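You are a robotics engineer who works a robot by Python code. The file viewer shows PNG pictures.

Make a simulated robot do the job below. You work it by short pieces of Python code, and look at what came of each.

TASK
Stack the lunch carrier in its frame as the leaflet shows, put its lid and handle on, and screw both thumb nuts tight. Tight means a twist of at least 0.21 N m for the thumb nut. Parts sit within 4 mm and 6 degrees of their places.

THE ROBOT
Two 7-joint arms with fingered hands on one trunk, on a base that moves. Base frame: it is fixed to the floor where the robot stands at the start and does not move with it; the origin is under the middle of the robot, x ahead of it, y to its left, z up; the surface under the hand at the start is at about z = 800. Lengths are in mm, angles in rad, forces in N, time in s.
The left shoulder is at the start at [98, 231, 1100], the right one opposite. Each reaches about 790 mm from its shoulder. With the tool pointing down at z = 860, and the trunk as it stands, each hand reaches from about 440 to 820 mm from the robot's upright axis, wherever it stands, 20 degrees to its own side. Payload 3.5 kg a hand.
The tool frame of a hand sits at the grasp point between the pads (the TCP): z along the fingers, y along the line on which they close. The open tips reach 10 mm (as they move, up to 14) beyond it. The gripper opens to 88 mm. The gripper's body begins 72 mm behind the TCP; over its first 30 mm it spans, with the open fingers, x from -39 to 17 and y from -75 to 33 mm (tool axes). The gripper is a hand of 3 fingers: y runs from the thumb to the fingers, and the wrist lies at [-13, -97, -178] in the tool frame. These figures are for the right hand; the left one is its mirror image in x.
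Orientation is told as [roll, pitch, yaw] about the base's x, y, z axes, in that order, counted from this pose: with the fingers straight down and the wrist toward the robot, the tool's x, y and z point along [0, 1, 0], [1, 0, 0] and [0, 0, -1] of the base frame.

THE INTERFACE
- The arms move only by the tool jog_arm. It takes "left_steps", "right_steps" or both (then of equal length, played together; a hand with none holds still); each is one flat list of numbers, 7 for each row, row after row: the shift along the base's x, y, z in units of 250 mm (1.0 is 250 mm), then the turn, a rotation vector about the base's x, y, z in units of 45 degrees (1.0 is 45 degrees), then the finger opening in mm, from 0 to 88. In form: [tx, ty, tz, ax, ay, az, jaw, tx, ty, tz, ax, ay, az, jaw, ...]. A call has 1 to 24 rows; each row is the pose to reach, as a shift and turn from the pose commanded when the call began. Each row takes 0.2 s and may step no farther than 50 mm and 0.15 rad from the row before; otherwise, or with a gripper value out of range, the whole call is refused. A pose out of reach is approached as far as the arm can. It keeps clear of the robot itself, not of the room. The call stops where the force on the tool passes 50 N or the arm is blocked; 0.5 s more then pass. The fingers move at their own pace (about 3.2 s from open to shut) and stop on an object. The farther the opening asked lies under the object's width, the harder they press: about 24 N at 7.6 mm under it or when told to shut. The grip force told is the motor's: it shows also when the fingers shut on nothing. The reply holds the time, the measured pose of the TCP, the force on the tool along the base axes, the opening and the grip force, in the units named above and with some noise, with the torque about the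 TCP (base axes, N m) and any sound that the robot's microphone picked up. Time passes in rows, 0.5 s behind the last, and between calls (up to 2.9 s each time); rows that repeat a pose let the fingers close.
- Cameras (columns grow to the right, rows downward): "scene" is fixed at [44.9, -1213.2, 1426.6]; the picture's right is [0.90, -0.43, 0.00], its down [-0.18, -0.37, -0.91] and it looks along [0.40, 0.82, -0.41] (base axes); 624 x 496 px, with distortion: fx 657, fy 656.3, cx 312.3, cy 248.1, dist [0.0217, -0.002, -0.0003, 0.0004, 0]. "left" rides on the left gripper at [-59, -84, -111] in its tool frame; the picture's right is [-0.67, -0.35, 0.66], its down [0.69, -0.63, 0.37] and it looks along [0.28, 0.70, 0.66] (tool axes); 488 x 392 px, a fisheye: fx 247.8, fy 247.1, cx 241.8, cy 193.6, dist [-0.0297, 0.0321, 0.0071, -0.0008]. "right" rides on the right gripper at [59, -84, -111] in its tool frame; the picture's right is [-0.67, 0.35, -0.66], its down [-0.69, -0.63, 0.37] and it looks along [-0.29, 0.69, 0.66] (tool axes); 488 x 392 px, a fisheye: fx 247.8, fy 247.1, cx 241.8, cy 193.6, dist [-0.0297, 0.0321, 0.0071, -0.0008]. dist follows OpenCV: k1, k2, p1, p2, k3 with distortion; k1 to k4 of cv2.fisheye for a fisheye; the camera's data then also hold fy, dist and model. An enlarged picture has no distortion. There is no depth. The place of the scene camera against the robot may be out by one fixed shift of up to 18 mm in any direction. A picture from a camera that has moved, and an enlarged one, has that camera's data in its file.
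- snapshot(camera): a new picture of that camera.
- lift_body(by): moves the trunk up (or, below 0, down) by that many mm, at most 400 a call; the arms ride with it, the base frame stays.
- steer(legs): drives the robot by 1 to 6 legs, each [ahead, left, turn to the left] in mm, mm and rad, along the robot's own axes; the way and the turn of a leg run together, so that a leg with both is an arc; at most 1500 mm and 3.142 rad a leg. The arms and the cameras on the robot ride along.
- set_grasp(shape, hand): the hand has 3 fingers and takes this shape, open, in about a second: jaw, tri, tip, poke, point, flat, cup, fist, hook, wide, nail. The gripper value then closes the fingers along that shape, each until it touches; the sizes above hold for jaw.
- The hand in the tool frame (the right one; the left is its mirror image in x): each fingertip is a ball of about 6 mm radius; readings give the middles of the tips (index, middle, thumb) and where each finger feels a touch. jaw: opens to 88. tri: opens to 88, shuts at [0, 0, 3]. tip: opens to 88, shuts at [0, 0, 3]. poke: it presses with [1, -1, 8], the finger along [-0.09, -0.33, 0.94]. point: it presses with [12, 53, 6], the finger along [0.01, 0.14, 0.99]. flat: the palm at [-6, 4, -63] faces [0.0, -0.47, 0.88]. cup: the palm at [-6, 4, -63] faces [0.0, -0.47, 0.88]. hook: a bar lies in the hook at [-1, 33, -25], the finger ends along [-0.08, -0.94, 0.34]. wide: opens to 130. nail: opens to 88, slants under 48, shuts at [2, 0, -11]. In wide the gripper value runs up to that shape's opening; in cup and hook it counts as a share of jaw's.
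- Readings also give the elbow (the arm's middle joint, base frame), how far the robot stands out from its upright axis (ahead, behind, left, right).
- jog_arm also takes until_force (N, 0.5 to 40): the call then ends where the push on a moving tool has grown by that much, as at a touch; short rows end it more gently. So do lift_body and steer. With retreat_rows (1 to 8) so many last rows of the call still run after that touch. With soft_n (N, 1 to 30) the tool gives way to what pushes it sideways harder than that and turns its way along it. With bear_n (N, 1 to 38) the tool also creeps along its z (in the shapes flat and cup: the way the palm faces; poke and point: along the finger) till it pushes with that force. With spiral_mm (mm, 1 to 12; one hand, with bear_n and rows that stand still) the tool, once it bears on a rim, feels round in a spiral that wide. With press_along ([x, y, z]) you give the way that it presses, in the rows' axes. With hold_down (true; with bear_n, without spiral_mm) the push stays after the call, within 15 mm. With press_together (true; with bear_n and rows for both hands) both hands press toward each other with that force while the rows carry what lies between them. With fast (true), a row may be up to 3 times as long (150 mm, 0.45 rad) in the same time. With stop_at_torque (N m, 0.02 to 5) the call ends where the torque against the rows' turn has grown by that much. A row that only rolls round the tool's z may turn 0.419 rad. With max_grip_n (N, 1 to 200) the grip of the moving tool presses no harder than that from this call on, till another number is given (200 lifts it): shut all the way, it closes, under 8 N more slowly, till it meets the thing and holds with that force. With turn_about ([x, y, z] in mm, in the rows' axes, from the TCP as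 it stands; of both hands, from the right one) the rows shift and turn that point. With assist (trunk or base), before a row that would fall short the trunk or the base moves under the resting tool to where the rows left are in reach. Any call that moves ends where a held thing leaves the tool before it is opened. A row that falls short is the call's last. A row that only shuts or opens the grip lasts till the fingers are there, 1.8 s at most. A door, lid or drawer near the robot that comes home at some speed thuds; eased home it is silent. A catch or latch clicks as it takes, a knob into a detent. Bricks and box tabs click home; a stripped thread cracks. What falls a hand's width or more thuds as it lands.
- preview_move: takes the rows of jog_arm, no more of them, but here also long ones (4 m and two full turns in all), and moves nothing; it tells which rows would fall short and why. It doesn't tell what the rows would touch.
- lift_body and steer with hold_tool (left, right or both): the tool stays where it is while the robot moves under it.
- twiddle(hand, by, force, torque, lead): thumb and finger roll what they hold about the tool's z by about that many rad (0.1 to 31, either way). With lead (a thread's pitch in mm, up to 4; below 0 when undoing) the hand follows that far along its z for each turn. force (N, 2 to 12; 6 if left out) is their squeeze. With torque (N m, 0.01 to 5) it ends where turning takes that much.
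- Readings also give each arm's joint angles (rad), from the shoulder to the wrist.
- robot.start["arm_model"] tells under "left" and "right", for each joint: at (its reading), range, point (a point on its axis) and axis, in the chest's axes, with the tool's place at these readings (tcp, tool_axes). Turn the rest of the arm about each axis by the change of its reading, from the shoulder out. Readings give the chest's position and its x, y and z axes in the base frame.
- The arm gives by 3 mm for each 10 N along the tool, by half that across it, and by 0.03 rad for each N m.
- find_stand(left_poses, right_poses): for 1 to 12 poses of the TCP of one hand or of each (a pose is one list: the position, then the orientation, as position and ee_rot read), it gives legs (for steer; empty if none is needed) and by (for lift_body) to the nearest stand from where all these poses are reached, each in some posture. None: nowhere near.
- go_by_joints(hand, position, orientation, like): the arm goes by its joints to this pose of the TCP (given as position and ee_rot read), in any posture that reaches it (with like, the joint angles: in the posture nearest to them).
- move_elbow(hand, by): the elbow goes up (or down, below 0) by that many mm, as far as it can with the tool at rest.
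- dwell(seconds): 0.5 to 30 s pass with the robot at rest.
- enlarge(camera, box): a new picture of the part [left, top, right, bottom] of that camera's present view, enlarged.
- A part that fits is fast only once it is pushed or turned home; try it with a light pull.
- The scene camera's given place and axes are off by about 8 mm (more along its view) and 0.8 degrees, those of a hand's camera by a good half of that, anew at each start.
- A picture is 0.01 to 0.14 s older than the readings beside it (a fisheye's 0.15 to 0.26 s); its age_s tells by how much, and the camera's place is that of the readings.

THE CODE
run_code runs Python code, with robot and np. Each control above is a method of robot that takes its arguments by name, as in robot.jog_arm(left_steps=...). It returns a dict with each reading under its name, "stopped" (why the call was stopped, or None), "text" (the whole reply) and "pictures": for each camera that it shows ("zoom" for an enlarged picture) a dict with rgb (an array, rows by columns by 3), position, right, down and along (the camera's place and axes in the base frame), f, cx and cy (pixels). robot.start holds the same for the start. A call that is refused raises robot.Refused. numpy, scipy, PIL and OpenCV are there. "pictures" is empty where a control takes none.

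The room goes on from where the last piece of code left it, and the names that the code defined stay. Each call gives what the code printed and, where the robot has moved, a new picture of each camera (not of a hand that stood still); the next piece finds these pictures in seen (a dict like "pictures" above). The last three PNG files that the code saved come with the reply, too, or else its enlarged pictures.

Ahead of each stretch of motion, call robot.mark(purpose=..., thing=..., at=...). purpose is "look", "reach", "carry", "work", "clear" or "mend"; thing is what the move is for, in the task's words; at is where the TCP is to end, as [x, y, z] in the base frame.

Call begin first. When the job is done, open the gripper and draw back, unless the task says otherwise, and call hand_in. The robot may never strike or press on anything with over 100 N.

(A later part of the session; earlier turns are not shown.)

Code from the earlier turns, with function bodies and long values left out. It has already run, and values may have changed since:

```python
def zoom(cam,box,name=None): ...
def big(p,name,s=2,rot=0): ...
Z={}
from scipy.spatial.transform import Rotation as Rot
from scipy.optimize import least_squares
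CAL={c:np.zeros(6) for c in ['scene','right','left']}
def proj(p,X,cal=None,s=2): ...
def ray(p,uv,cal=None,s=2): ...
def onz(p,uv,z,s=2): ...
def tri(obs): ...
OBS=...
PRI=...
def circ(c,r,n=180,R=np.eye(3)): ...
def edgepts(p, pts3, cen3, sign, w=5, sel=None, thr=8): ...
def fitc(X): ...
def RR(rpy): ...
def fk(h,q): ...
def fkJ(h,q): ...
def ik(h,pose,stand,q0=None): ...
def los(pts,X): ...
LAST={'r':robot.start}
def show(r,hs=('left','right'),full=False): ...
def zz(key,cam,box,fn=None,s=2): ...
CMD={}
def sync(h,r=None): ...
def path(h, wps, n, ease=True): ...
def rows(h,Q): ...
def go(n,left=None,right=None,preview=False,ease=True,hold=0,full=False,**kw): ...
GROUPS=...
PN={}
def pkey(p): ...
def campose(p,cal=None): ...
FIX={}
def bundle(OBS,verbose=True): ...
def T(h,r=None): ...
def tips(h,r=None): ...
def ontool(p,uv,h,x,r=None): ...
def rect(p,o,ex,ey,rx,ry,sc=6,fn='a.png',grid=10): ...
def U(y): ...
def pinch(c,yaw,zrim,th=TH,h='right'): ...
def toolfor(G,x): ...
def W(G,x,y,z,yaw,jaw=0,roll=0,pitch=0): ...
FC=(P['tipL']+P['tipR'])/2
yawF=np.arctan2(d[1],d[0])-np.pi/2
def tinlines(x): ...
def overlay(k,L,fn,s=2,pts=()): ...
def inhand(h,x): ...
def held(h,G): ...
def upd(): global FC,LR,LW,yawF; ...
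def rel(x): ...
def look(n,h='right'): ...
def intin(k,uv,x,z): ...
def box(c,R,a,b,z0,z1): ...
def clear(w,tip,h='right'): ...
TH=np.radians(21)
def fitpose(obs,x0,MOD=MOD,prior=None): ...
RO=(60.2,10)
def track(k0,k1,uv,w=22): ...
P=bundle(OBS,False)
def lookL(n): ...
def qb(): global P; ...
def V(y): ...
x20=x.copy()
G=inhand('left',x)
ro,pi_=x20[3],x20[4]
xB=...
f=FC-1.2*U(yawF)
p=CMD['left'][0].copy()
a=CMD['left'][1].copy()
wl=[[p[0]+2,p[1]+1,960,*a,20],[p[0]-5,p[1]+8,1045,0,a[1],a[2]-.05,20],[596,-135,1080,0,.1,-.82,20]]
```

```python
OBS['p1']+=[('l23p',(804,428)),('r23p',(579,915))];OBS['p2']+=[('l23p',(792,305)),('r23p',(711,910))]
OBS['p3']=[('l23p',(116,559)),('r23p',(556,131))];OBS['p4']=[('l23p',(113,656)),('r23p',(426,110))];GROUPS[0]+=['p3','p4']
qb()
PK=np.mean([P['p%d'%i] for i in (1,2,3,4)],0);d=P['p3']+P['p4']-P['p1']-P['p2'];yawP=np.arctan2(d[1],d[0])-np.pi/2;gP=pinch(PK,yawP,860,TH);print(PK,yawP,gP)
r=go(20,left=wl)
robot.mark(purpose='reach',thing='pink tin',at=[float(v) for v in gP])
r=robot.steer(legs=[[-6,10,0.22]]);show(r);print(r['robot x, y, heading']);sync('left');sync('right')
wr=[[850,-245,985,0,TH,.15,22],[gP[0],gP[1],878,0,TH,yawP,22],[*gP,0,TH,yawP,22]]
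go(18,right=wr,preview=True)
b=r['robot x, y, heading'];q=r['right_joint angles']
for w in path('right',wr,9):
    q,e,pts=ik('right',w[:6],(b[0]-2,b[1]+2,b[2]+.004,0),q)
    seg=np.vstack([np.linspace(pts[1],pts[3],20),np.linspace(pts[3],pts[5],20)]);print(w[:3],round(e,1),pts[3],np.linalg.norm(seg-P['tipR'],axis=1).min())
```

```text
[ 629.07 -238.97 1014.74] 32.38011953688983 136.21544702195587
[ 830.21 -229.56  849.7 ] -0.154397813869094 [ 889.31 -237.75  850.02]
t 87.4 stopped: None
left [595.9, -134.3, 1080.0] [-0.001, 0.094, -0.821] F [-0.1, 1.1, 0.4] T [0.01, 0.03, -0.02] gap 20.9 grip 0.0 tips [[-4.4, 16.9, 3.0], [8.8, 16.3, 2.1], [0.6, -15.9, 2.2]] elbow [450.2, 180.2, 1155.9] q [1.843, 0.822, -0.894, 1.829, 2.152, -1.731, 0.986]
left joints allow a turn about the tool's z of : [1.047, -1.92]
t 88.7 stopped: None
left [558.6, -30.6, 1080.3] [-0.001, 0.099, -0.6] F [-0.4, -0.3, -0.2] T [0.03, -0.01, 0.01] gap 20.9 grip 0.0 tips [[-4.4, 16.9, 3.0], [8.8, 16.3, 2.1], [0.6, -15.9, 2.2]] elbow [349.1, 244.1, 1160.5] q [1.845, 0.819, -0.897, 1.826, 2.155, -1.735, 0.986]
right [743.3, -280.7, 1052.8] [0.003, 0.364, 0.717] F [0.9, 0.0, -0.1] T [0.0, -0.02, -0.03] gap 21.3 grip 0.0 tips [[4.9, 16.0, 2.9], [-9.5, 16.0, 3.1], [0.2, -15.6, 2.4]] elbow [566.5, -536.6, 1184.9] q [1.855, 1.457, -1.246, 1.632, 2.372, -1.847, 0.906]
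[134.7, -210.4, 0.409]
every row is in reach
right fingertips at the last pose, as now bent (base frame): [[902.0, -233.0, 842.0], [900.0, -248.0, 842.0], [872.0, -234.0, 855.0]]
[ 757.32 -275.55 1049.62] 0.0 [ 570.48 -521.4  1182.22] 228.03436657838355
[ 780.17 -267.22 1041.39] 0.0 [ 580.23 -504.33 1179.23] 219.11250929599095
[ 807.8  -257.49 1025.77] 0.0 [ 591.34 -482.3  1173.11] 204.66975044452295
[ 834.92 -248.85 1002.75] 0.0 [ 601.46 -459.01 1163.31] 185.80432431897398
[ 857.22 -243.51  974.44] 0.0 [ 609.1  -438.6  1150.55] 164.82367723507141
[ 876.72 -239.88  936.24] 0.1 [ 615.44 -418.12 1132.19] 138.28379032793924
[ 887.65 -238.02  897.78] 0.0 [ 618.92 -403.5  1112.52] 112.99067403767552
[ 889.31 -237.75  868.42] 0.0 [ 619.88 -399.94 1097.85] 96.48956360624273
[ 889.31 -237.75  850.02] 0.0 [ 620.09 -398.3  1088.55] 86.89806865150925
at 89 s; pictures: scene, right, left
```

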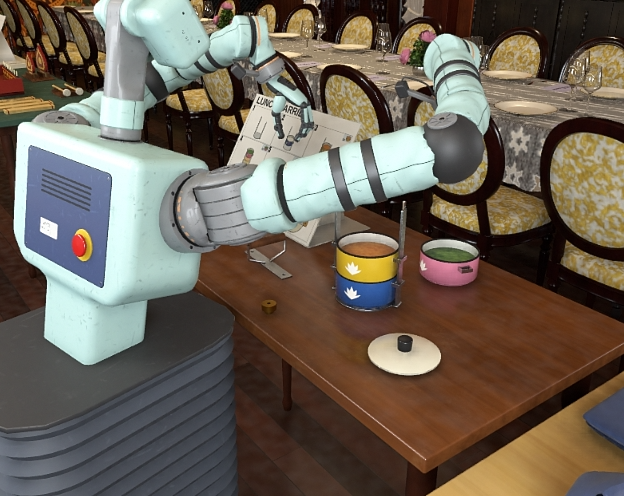

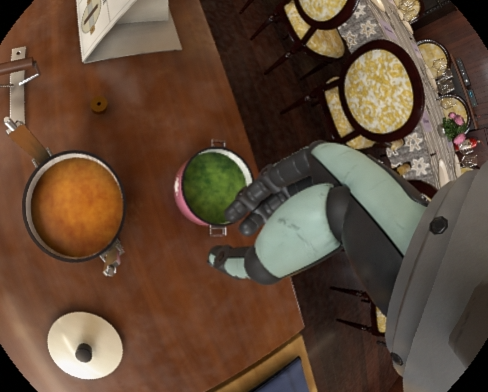

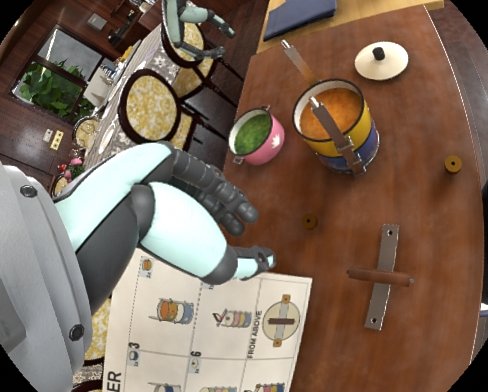

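```python
zz('r24a','right',[0,85,115,200]);zz('r24b','right',[75,235,145,305]);zz('l24','left',[265,25,395,185]);zz('s24','scene',[315,190,435,315]);zz('l24h','left',[295,150,480,335])
overlay('r24a',[],'a.png',pts=[P['tipL'],P['nut2']]);overlay('r24b',[],'b.png',pts=[P['tipR']]);overlay('l24',[],'c.png',pts=[P['tipL'],P['tipR']])
def armclear(h,X):
    r=LAST['r'];A=np.array(r['chest axes']).T;pts=fkJ(h,r[h+'_joint angles'])[2]@A.T+r['chest position']
    seg=np.vstack([np.linspace(pts[1],pts[3],30),np.linspace(pts[3],pts[5],30)]);i=np.linalg.norm(seg-X,axis=1).argmin();return round(np.linalg.norm(seg[i]-X)),seg[i]-X
r=go(14,right=[wr[0],[gP[0],gP[1],885,0,TH,yawP,22]]);print(armclear('right',P['tipR']))
```

```text
t 92.6 stopped: None
right [887.7, -236.5, 885.1] [-0.008, 0.372, -0.158] F [-0.5, 0.6, -0.3] T [0.01, 0.04, -0.04] gap 22.8 grip 0.1 tips [[4.9, 16.0, 2.9], [-9.7, 17.1, 3.0], [0.1, -16.1, 2.0]] elbow [622.8, -408.0, 1107.7] q [1.67, 0.953, -1.417, 0.897, 1.972, -1.571, 1.361]
right joints allow a turn about the tool's z of : [0.524, -1.047]
(109, array([ 45.06, -49.38,  86.26]))
at 93 s; pictures: scene, right, a.png, b.png, c.png
```

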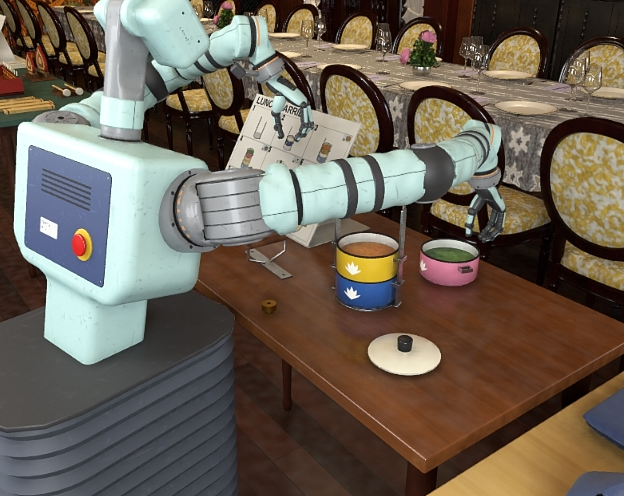

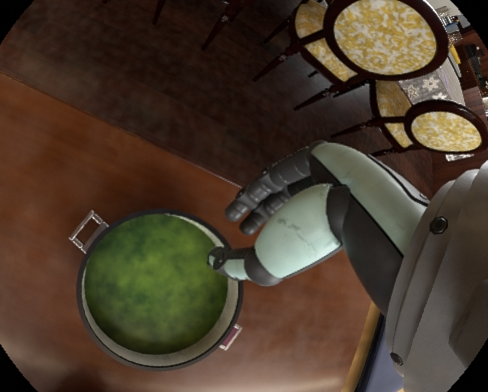

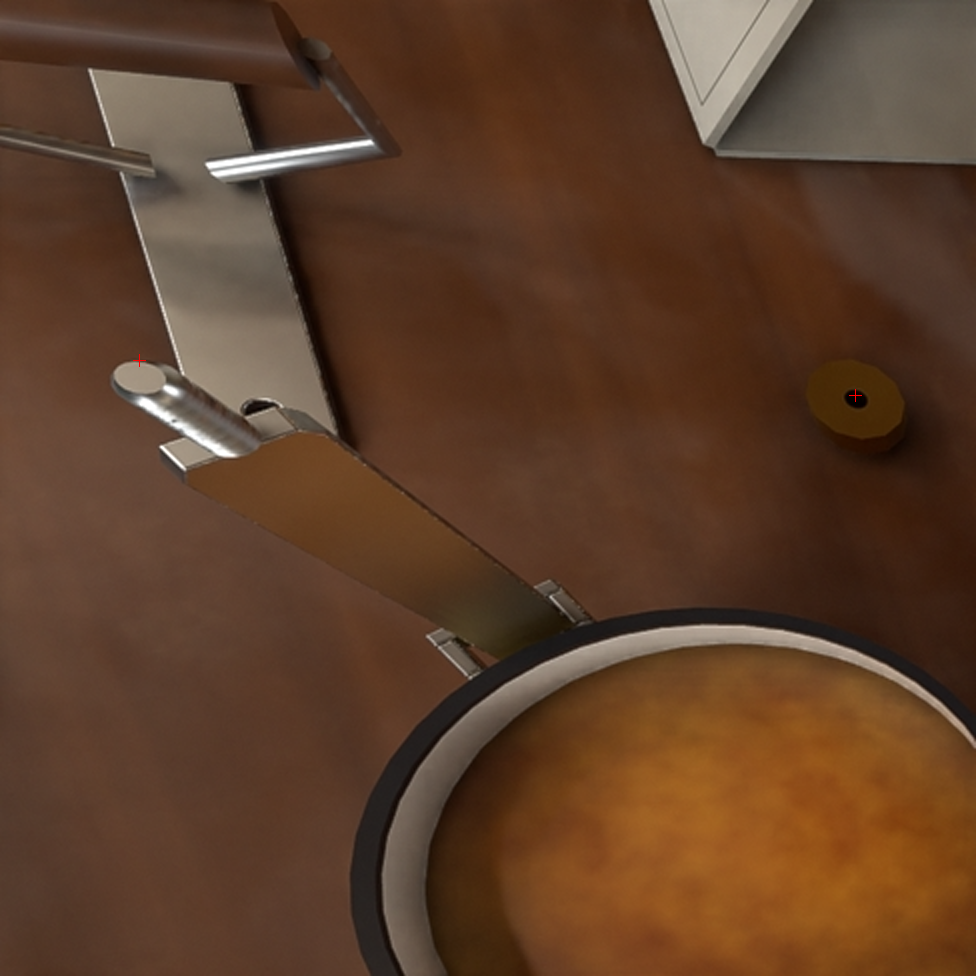

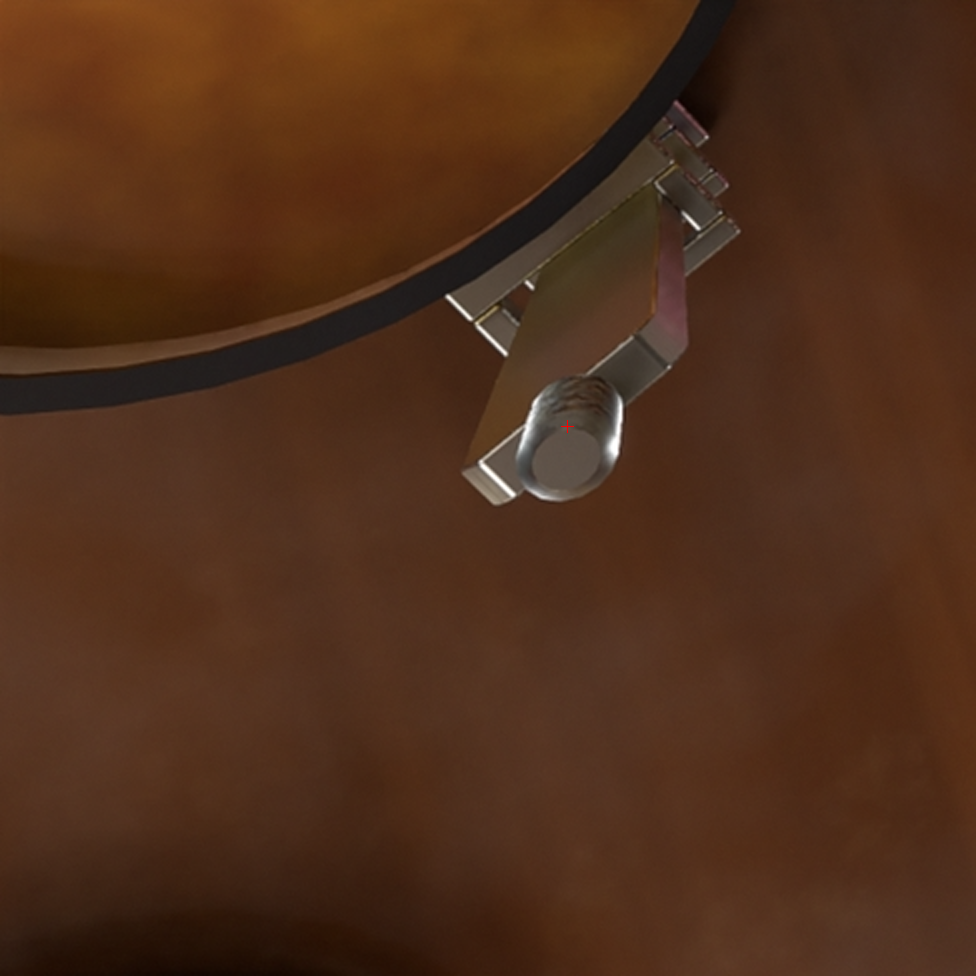

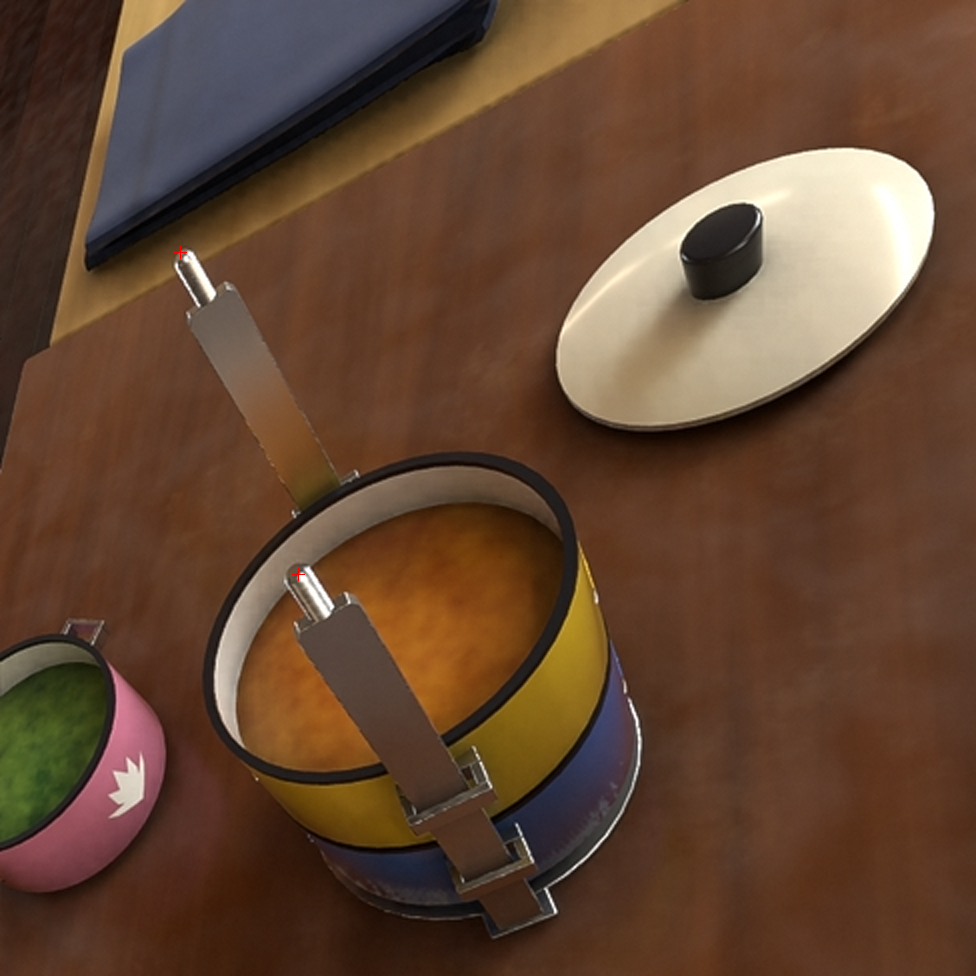

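```python
OBS['tipL']+=[('r24a',(139,378)),('l24',(298,573))];OBS['tipR']+=[('r24b',(565,459)),('l24',(183,256))];OBS['nut2'].append(('r24a',(856,399)));OBS['knob'].append(('l24',(721,232)))
OBS['p1'].append(('l24',(104,621)));OBS['p2'].append(('l24',(69,620)))
zz('r25','right',[50,190,260,392]);overlay('r25',tinlines(np.r_[PK,0,0,yawP]),'c.png')
g=gP+[.8,-.6,0]
r=go(6,right=[[*g,0,TH,yawP,22]]);print(armclear('right',P['tipR']))
r=go(1,right=[[*g,0,TH,yawP,0]],hold=1)
G=inhand('right',np.r_[PK,0,0,yawP])
robot.mark(purpose='carry',thing='pink tin',at=[679,-207,958])
r=go(7,right=[W(G,PK[0]-4,PK[1],900,yawP)],hold=2)
zz('r26','right',[48,180,298,392]);x=held('right',G);overlay('r26',tinlines(x)[3:],'a.png')
```

```text
t 94.1 stopped: None
right [889.5, -235.6, 850.7] [-0.005, 0.371, -0.157] F [-0.4, -0.4, -0.1] T [0.0, -0.01, -0.02] gap 22.8 grip 0.0 tips [[4.9, 16.0, 2.9], [-9.7, 17.1, 3.0], [0.1, -16.1, 2.0]] elbow [618.8, -407.1, 1090.3] q [1.613, 0.923, -1.414, 0.874, 1.923, -1.499, 1.337]
right joints allow a turn about the tool's z of : [0.524, -1.047]
(91, array([ 45.93, -47.21,  62.17]))
t 96.1 stopped: None
right [889.6, -235.6, 850.4] [-0.008, 0.368, -0.157] F [0.6, 0.3, -0.3] T [-0.01, -0.16, 0.02] gap 2.6 grip 24.7 tips [[4.5, 5.9, 2.0], [-9.8, 6.5, 1.7], [-0.6, -4.6, 3.0]] elbow [619.8, -408.6, 1089.0] q [1.613, 0.927, -1.415, 0.88, 1.92, -1.494, 1.339]
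left_mean force : [0.25, 0.19, 0.0]
right_mean force : [-0.08, -0.14, -0.15]
right_touch : [[3.5, 1.9, 2.4], [-6.7, 2.8, 6.9], [0.5, -2.0, -0.9]]
right joints allow a turn about the tool's z of : [0.524, -1.047]
t 98.0 stopped: None
right [886.0, -236.8, 900.8] [-0.004, 0.368, -0.158] F [-0.9, -0.8, -3.5] T [-0.02, -0.21, -0.02] gap 2.4 grip 23.9 tips [[4.2, 4.8, 1.8], [-9.6, 4.6, 1.9], [-0.6, -4.6, 3.0]] elbow [618.9, -414.2, 1117.7] q [1.705, 0.977, -1.436, 0.929, 2.0, -1.592, 1.382]
left_mean force : [0.09, 0.34, 0.28]
right_mean force : [0.14, -0.04, -3.14]
right_touch : [[4.3, 3.1, 3.4], [-7.4, 2.8, 8.6], [0.4, -2.5, -3.3]]
right joints allow a turn about the tool's z of : [0.524, -1.047]
at 98 s; pictures: scene, right, c.png, a.png
```

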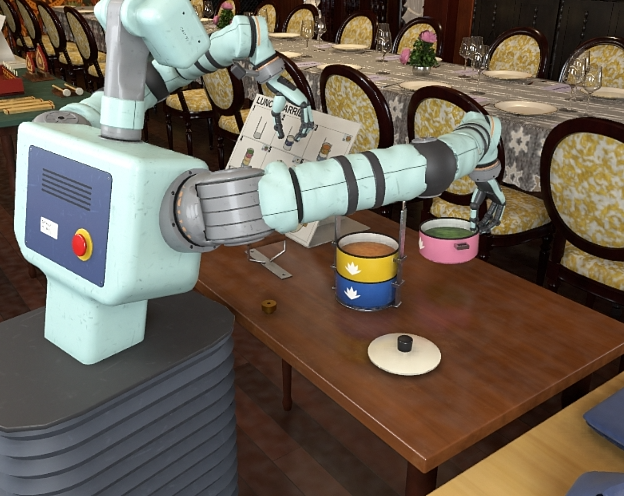

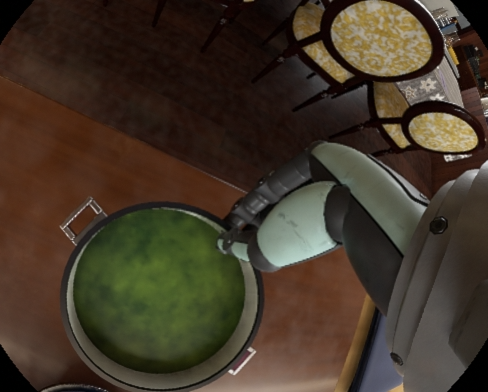

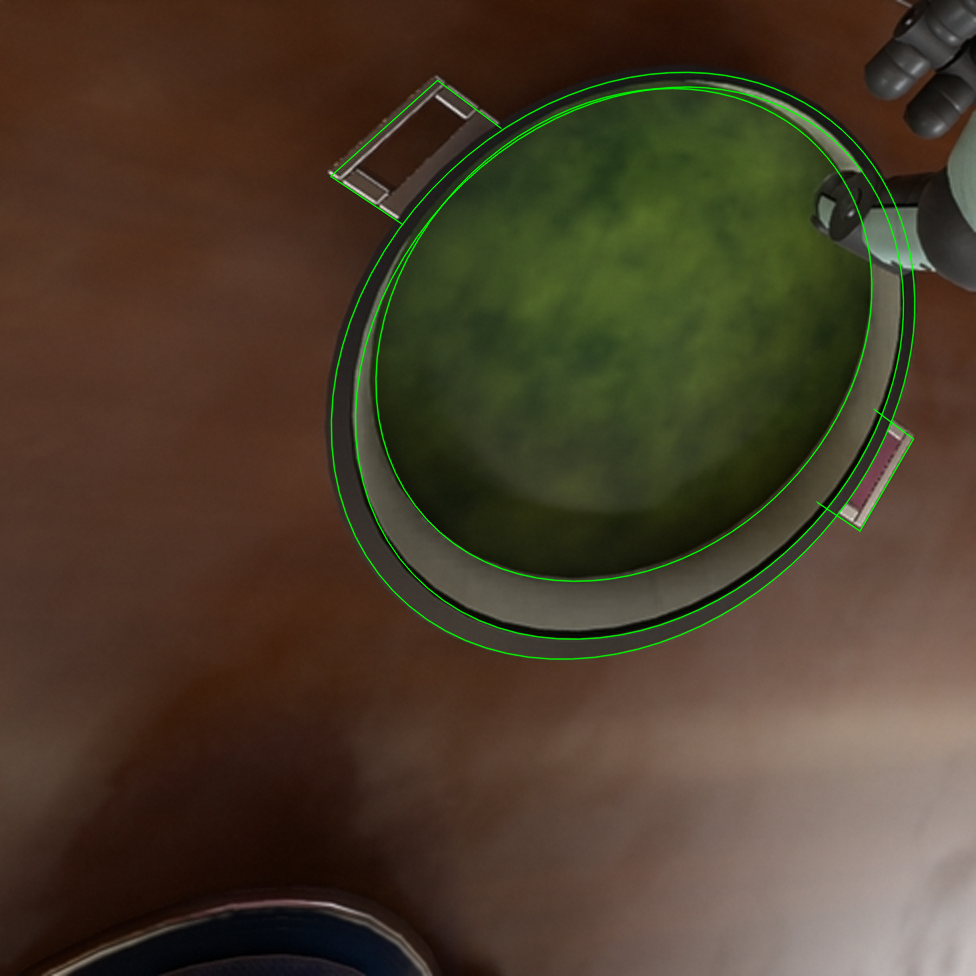

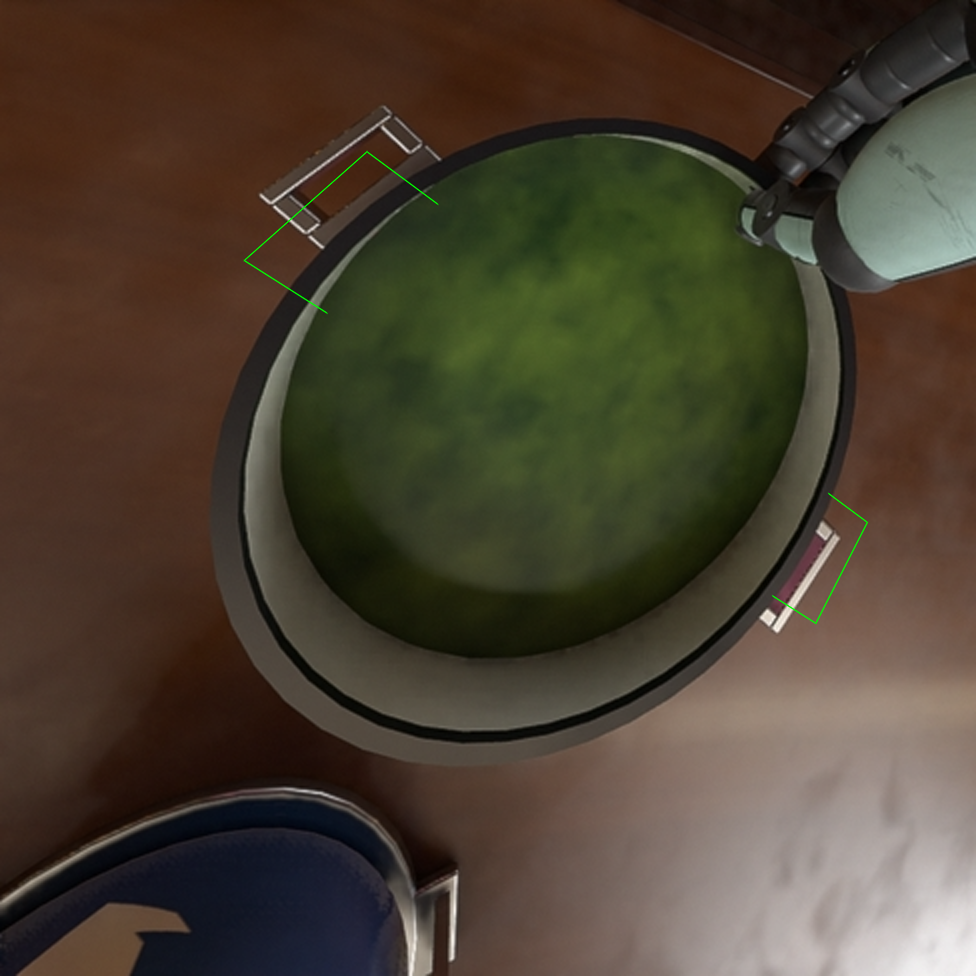

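```python
import inspect
x=fitpose([('r26','1',(384,105)),('r26','2',(259,196)),('r26','3',(840,538)),('r26','4',(777,633))]+[('r26',RO,u) for u in [(610,118),(211,505),(478,766),(857,370)]],x)
G=inhand('right',x)
wp=[W(G,795,-228,1020,yawP+.1),W(G,725,-228,1080,.25),W(G,FC[0],FC[1],1072,yawF)]
r=go(23,right=wp,hold=1)
zz('r27','right',[48,180,298,392]);zz('l27','left',[215,0,375,130]);x=held('right',G);overlay('r27',tinlines(x)[3:],'a.png');overlay('l27',tinlines(x)[3:],'b.png',pts=[P['tipL']])
```

```text
fit [ 828.1  -223.46  897.55] [ -1.38  -2.43 -14.4 ] [0.08 0.24 0.23 0.21 0.29 0.12 0.02 0.02]
t 103.4 stopped: None
right [678.1, -206.0, 1073.3] [0.033, 0.409, 0.679] F [-0.7, -0.6, -3.5] T [0.12, -0.16, -0.02] gap 2.7 grip 24.0 tips [[3.9, 4.0, 2.8], [-9.6, 5.8, 2.2], [-1.5, -6.8, -0.1]] elbow [577.6, -496.4, 1201.6] q [1.977, 1.318, -1.257, 1.738, 2.464, -1.932, 1.278]
right_touch : [[2.8, 2.4, 2.4], [-6.9, 5.0, 8.9], [-0.8, -4.4, -3.5]]
right joints allow a turn about the tool's z of : [1.396, -0.873]
at 103 s; pictures: scene, right, a.png, b.png
```

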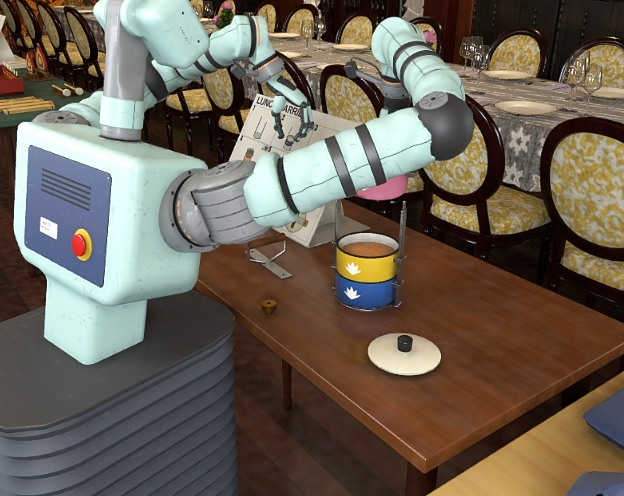

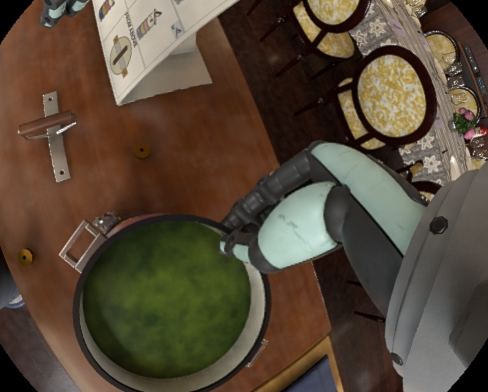

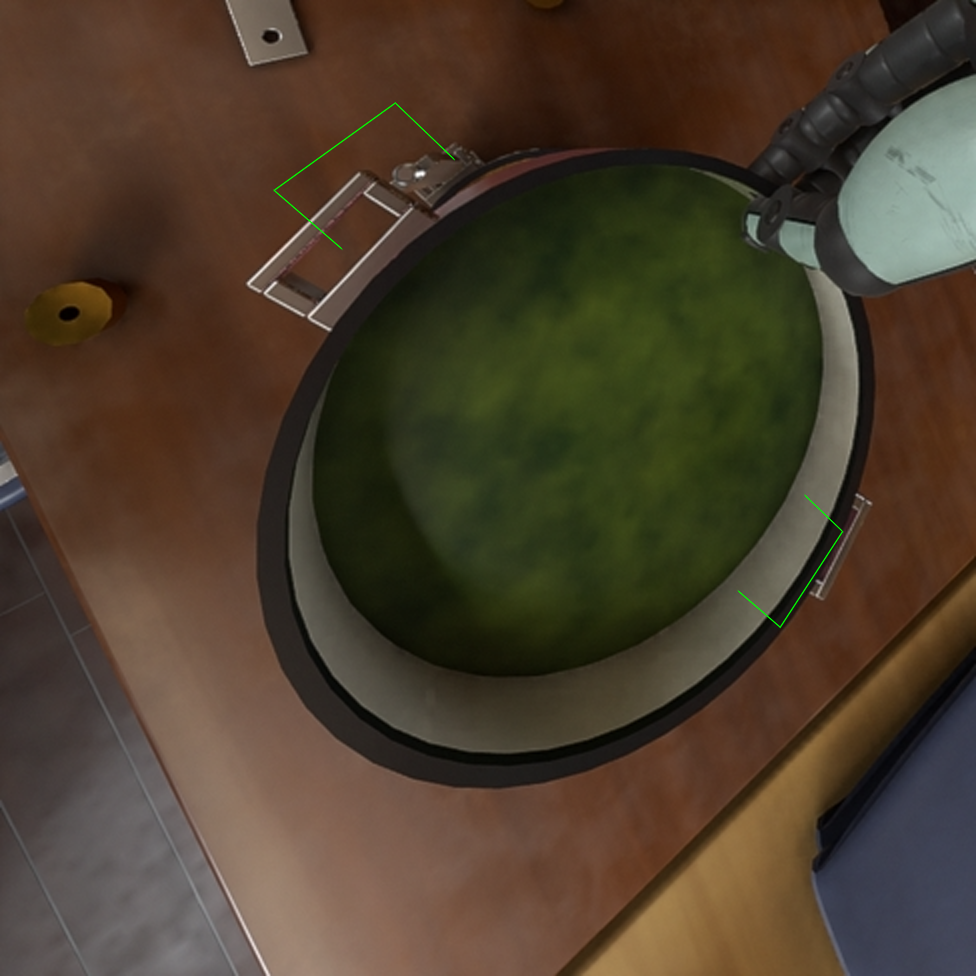

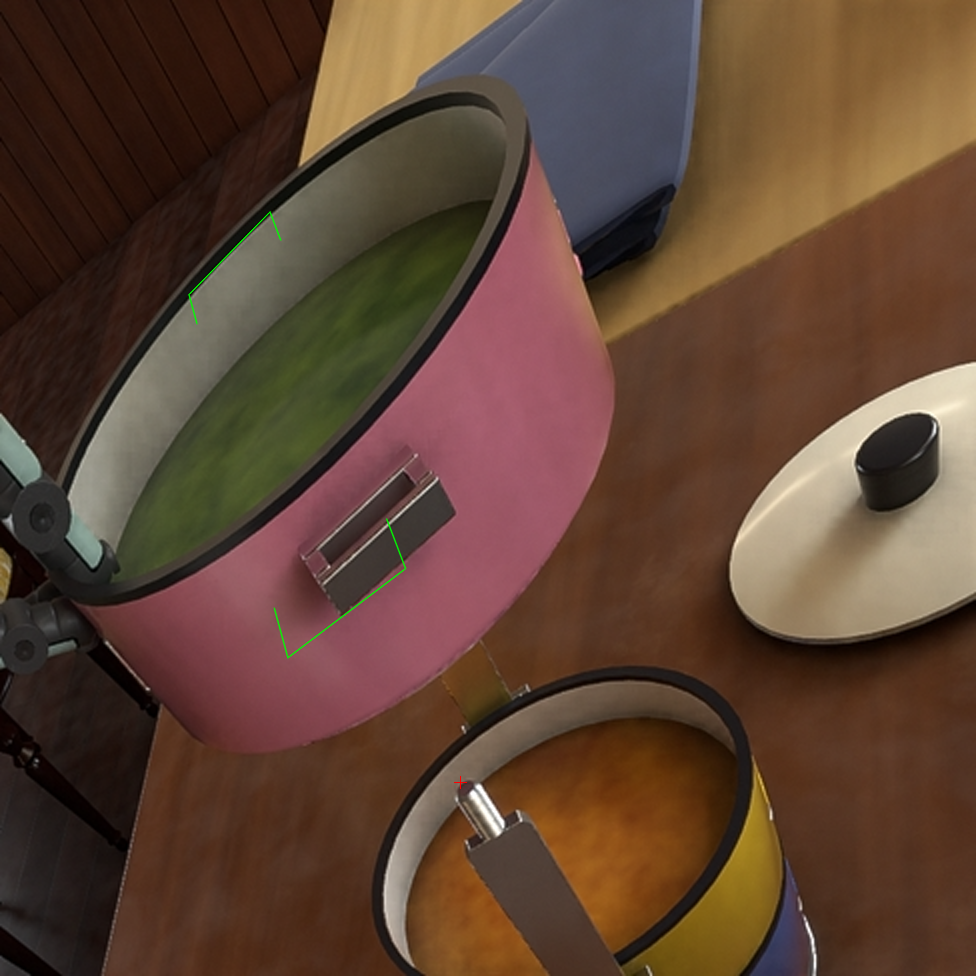

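```python
from scipy.sparse import lil_matrix
PNS=np.array([.8,.8,.8,.0025,.0025,.0025])
def bundle(OBS,verbose=True):
    names=list(OBS);cams=list(CAL)
    pk=sorted({pkey(Z[k]) for n in names for k,_ in OBS[n] if Z[k]['cam']!='scene'});keys=cams+pk;m=6*len(keys)
    x0=np.concatenate([CAL[c] for c in cams]+[PN.get(k,np.zeros(6)) for k in pk]+[FIX[n][0] if n in FIX else tri(OBS[n]) for n in names])
    L=[(i,Z[k],uv) for i,n in enumerate(names) for k,uv in OBS[n]]
    ip=np.array([l[0] for l in L]);ic=np.array([keys.index(l[1]['cam']) for l in L]);ik_=np.array([keys.index(pkey(l[1])) if l[1]['cam']!='scene' else len(keys) for l in L])
    for l in L:campose(l[1])
    Rs=np.array([l[1]['R'] for l in L]);cs=np.array([l[1]['position'] for l in L])
    ds=np.array([[((uv[0]+.5)/2-.5-p['cx'])/p['f'],((uv[1]+.5)/2-.5-p['cy'])/p['f'],1] for _,p,uv in L]);ds/=np.linalg.norm(ds,axis=1)[:,None]
    gi=[[names.index(n) for n in g if n in OBS] for g in GROUPS];pri=np.concatenate([PRI[c] for c in cams]+[PNS]*len(pk))
    def f(x):
        C=np.vstack([x[:m].reshape(-1,6),np.zeros(6)]);D=C[ic]+C[ik_];X=x[m:].reshape(-1,3)
        c=cs+np.einsum('nij,nj->ni',Rs,D[:,:3]);d=np.einsum('nij,nj->ni',Rs,Rot.from_rotvec(D[:,3:]).apply(ds));v=X[ip]-c;l=(v*d).sum(1)[:,None]
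        r=[((v-d*l)/(.1+np.minimum(l,500)/2000)).ravel(),x[:m]/pri]
        for g in gi:r.append((X[g,2]-X[g,2].mean())/.15)
        for n in FIX:r.append((X[names.index(n)]-FIX[n][0])/FIX[n][1])
        return np.concatenate(r)
    s=least_squares(f,x0,x_scale='jac',max_nfev=8)
    for i,c in enumerate(keys):(CAL if c in CAL else PN)[c]=s.x[6*i:6*i+6]
    P=dict(zip(names,s.x[m:].reshape(-1,3)));e=np.linalg.norm(s.fun[:3*len(L)].reshape(-1,3),axis=1)
    if verbose:
        for i,n in enumerate(names):print(n,P[n],e[ip==i].round(1))
    for c in cams:print(c,CAL[c][:3],np.degrees(CAL[c][3:]))
    return P
FIX.pop('tipR',None)
for n,u in dict(H2=(271,36),c1=(249,65),c2=(308,53),nut1=(69,313),tipL=(404,175)).items():OBS[n].append(('r27',u))
OBS['tipL'].append(('l27',(465,789)));OBS['knob'].append(('l27',(896,442)))
OBS['t27a']=[('r27',(362,171)),('l27',(323,586))];OBS['t27b']=[('r27',(246,285)),('l27',(439,476))]
P=bundle(OBS);upd()
x=fitpose([('r27','1',(362,171)),('r27','2',(246,285)),('r27','3',(873,502)),('r27','4',(822,600)),('l27','1',(323,586)),('l27','2',(439,476))]+[('r27',RO,u) for u in [(257,550),(492,787),(875,385)]]+[('l27',RO,u) for u in [(470,76),(200,268)]],x);rel(x)
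G=inhand('right',x)
r=go(12,right=[W(G,FC[0],FC[1],1068,yawF,roll=x[3]/3)],hold=2)
zz('r28','right',[48,180,298,392]);zz('l28','left',[215,0,375,130]);x=held('right',G);overlay('r28',tinlines(x)[3:],'a.png');overlay('l28',tinlines(x)[3:],'b.png',pts=[P['tipL']])
```

```text
tipL [ 593.   -182.31 1014.73] [0.3 0.  0.3 0.1 0.4 0.8 1.6 1.5]
tipR [ 665.7 -296.8 1014.8] [0.4 0.5 0.6 1.4 1.3 0.3 0.5 0.5]
leaf [806.23  53.04 804.51] [0.9 1.  1.2 0.4 0.3 0.4]
footR [ 653.68 -304.55  805.69] [1.  3.1 1.3 1.8]
footL [ 583.61 -180.42  805.63] [0.7 0.4]
nut2 [655.87 -78.42 820.28] [1.5 0.4 0.8 0.5 0.9 0.6 0.5]
nut1 [ 433.21 -215.45  820.23] [0.3 0.3 0.4 0.1 0.2 0.2 0.1 0.6]
H1 [496.19  41.78 805.91] [1.2 0.7 1.  0.4 0.6 0.3 0.6]
H2 [516.1  -92.73 805.93] [0.6 0.8 0.8 0.4 0.3 0.7 0.2]
c1 [ 505.37 -107.48  805.89] [0.6 1.  0.3 0.5 0.6 0.7 0.7]
c2 [ 530.5  -103.76  805.81] [0.9 1.4 0.5 0.9 0.6 0.4 1.3 0.8]
c3 [481.24  52.29 805.86] [0.3 0.6 0.7 0.4]
knob [ 581.57 -449.99  837.57] [0.6 0.7 0.5 1.  0.4]
ylug1 [445.07 113.05 849.82] [0.9 0.8 0.8]
ylug2 [469.8  116.47 849.82] [0.7 2.1 1.2]
b1 [ 740.68 -423.13  849.8 ] [0.6 0.4 0.4 0.6]
b2 [ 725.17 -442.26  849.86] [0.1 0.3 0.8 0.8]
b3 [ 856.75 -517.53  849.83] [0.5 0.9 0.4]
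b4 [ 840.74 -536.65  849.89] [0.3 0.5 0.4 0.6]
bl [ 752.83 -526.8   819.64] [0. 0.]
p1 [ 806.94 -301.16  849.83] [0.2 0.3 0.9 0.6 1.6 0.5]
p2 [ 831.37 -304.9   849.82] [0.9 1.5 1.3 0.1 0.4 1.5 1.2]
footR2 [ 673.34 -293.66  805.67] [0.8 0.6 0.7]
f0 [ 827.13 -421.41  884.01] [0.2]
f1 [ 838.85 -429.68  881.94] [0.3]
f2 [ 742.1  -532.96  883.92] [0.2]
t9a [ 602.39 -168.71 1029.17] [0.2 0.3]
t9b [ 581.45 -181.6  1029.15] [0.2 0.3]
y1 [451.12 263.85 849.81] [1.1 0.6]
y2 [426.09 260.26 849.86] [1.4 0.8]
tipL0 [ 595.35 -177.39 1014.62] [0.6 0.8 2.1 0.1 0.8 0.6 0.3]
tipR0 [ 661.78 -295.77 1014.69] [0.2 1.  1.9 0.5 0.4 0.1]
t19a [ 673.71 -293.96 1073.65] [0.6 0.6]
t19b [ 651.95 -305.85 1073.78] [0.9 0.9]
t20a [ 678.6  -294.56 1026.55] [0.4 0.4]
t20b [ 657.3  -307.8  1026.57] [0.9 1. ]
p3 [ 854.37 -157.98  849.85] [0.7 0.9]
p4 [ 829.78 -153.83  849.81] [0.7 0.9]
t27a [ 594.41 -181.17 1076.76] [0.5 0.6]
t27b [ 575.65 -197.42 1077.32] [0.3 0.4]
scene [ 2.72  3.65 -4.89] [-0.56 -0.21 -0.35]
right [ 2.84 -0.22 -2.14] [-0.47 -0.07  0.05]
left [-0.61  2.74 -0.78] [ 0.37 -0.33 -0.36]
[ 629.35 -239.56 1014.76] 32.41492695713568 135.62086772407955
fit [ 634.05 -245.64 1073.18] [ 3.    0.17 41.06] [0.17 0.15 0.57 0.36 0.27 0.16 0.2  0.35 0.54 0.01 0.7 ]
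studs in tin frame [ 10.81  71.55 -62.25] [ -9.57 -62.35 -55.22]
t 106.3 stopped: None
right [678.0, -206.8, 1068.1] [-0.01, 0.401, 0.508] F [0.6, 0.1, -3.2] T [0.15, -0.18, 0.01] gap 2.7 grip 24.0 tips [[3.9, 4.0, 2.8], [-9.6, 5.8, 2.2], [0.2, -6.0, 1.9]] elbow [574.3, -493.8, 1210.8] q [2.016, 1.319, -1.312, 1.773, 2.424, -1.943, 1.452]
left_mean force : [0.21, -0.11, -0.28]
right_mean force : [-0.03, -0.09, -3.36]
right_touch : [[3.4, 2.5, 3.0], [-6.8, 3.7, 8.2], [0.2, -4.1, -3.2]]
right joints allow a turn about the tool's z of : [1.222, -1.047]
at 106 s; pictures: scene, right, a.png, b.png
```

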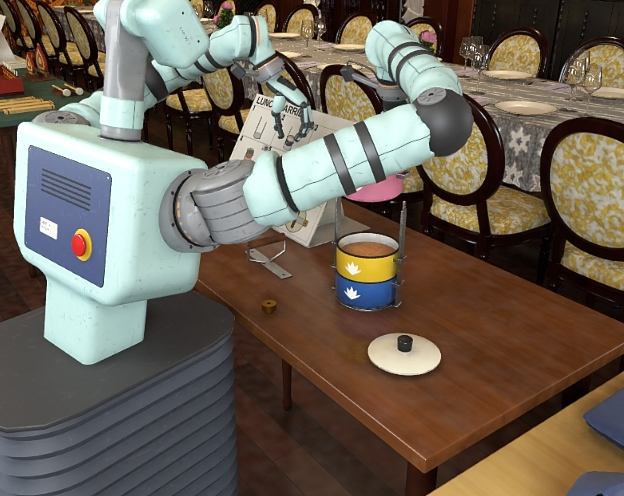

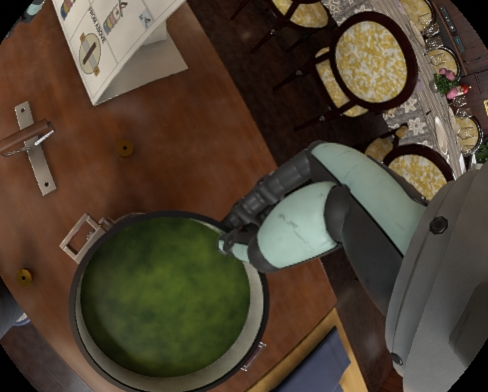

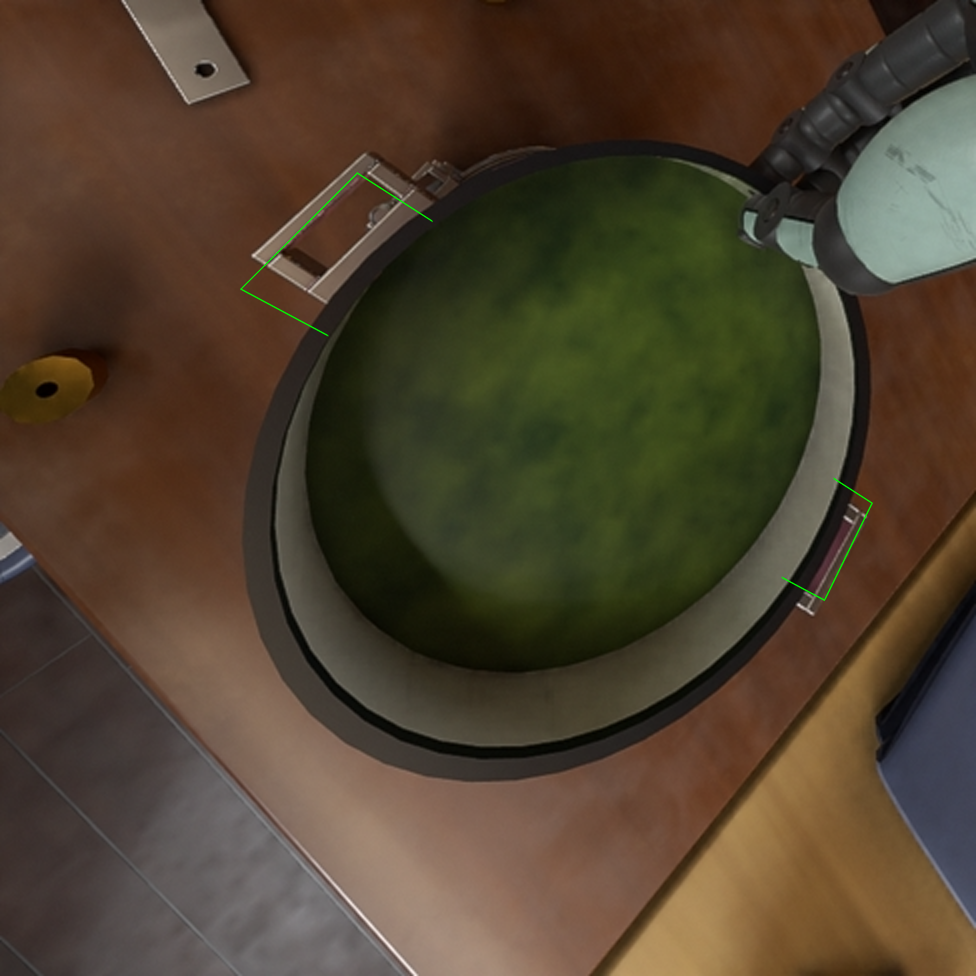

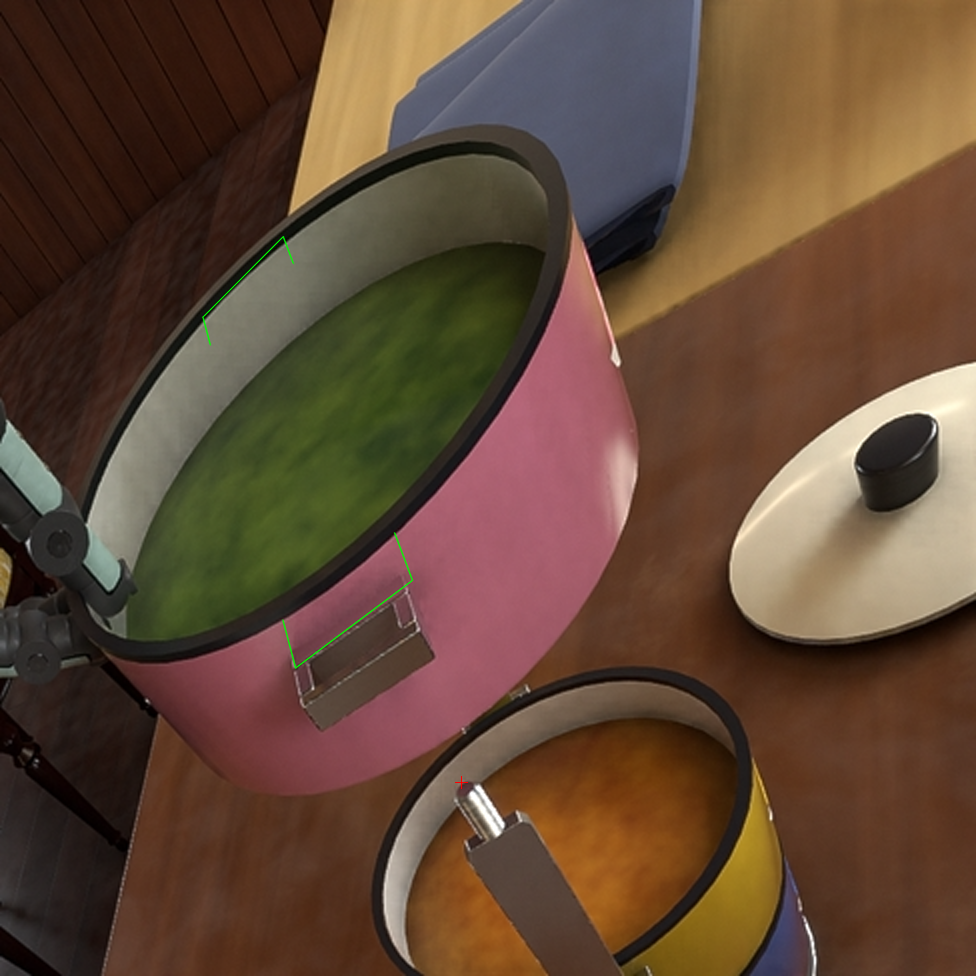

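```python
def split(tag,keep):
    for n in('tipL','tipR'):
        OBS[n+tag]=[o for o in OBS[n] if o[0] not in keep];OBS[n]=[o for o in OBS[n] if o[0] in keep];GROUPS[3].append(n+tag)
split('1',['r24a','r24b','l24','r27','l27'])
for n,u in dict(H2=(205,70),c1=(189,103),c2=(249,82),nut1=(47,390)).items():OBS[n].append(('r28',u))
OBS['tipL'].append(('l28',(465,789)));OBS['knob'].append(('l28',(896,442)))
OBS['t28a']=[('r28',(367,152)),('l28',(305,707))];OBS['t28b']=[('r28',(250,257)),('l28',(420,627))]
qb()
x=fitpose([('r28','1',(367,152)),('r28','2',(250,257)),('r28','3',(865,515)),('r28','4',(811,614)),('l28','1',(305,707)),('l28','2',(420,627))]+[('r28',RO,u) for u in [(243,530),(485,781),(871,385)]]+[('l28',RO,u) for u in [(485,125),(200,300)]],x);rel(x)
G=inhand('right',x);ro=x[3]/2
r=go(16,right=[W(G,FC[0],FC[1],1062,yawF,roll=ro),W(G,FC[0],FC[1],1027,yawF,roll=ro)],until_force=3,hold=2)
def look(n,h='right'):
    zz(f'r{n}','right',[230,330,280,380]);zz(f'l{n}','left',[260,40,360,140]);zz(f'r{n}b','right',[35,185,135,285])
    x=held(h,G)
    overlay(f'r{n}',tinlines(x)[3:],'a.png');overlay(f'l{n}',tinlines(x)[3:],'b.png',pts=[P['tipL']]);overlay(f'r{n}b',tinlines(x)[3:],'c.png',pts=[P['tipL']]);return x
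x=look(29)
```

```text
[ 629.29 -239.9  1014.8 ] 32.2687870697549 136.15256639618397
fit [ 627.11 -237.82 1066.81] [-1.79 -0.93 29.82] [0.18 0.08 0.26 0.34 0.36 0.18 0.08 0.4  0.61 0.23 0.01]
studs in tin frame [ -2.9   66.72 -49.91] [  2.93 -69.24 -54.25]
t 110.1 stopped: None
right [681.0, -207.1, 1027.6] [0.01, 0.421, 0.555] F [-0.9, 0.5, -3.1] T [0.14, -0.19, 0.01] gap 2.7 grip 23.7 tips [[4.1, 4.1, 2.4], [-9.6, 5.8, 2.2], [-0.3, -6.6, 2.0]] elbow [580.6, -498.0, 1190.7] q [1.908, 1.321, -1.297, 1.813, 2.337, -1.841, 1.381]
left_mean force : [0.11, 0.51, 0.26]
right_mean force : [0.22, -0.35, -3.85]
right_touch : [[2.3, 2.5, 3.7], [-6.8, 4.3, 7.7], [-0.5, -4.0, -2.7]]
right joints allow a turn about the tool's z of : [1.396, -1.047]
at 110 s; pictures: scene, right, a.png, b.png, c.png
```

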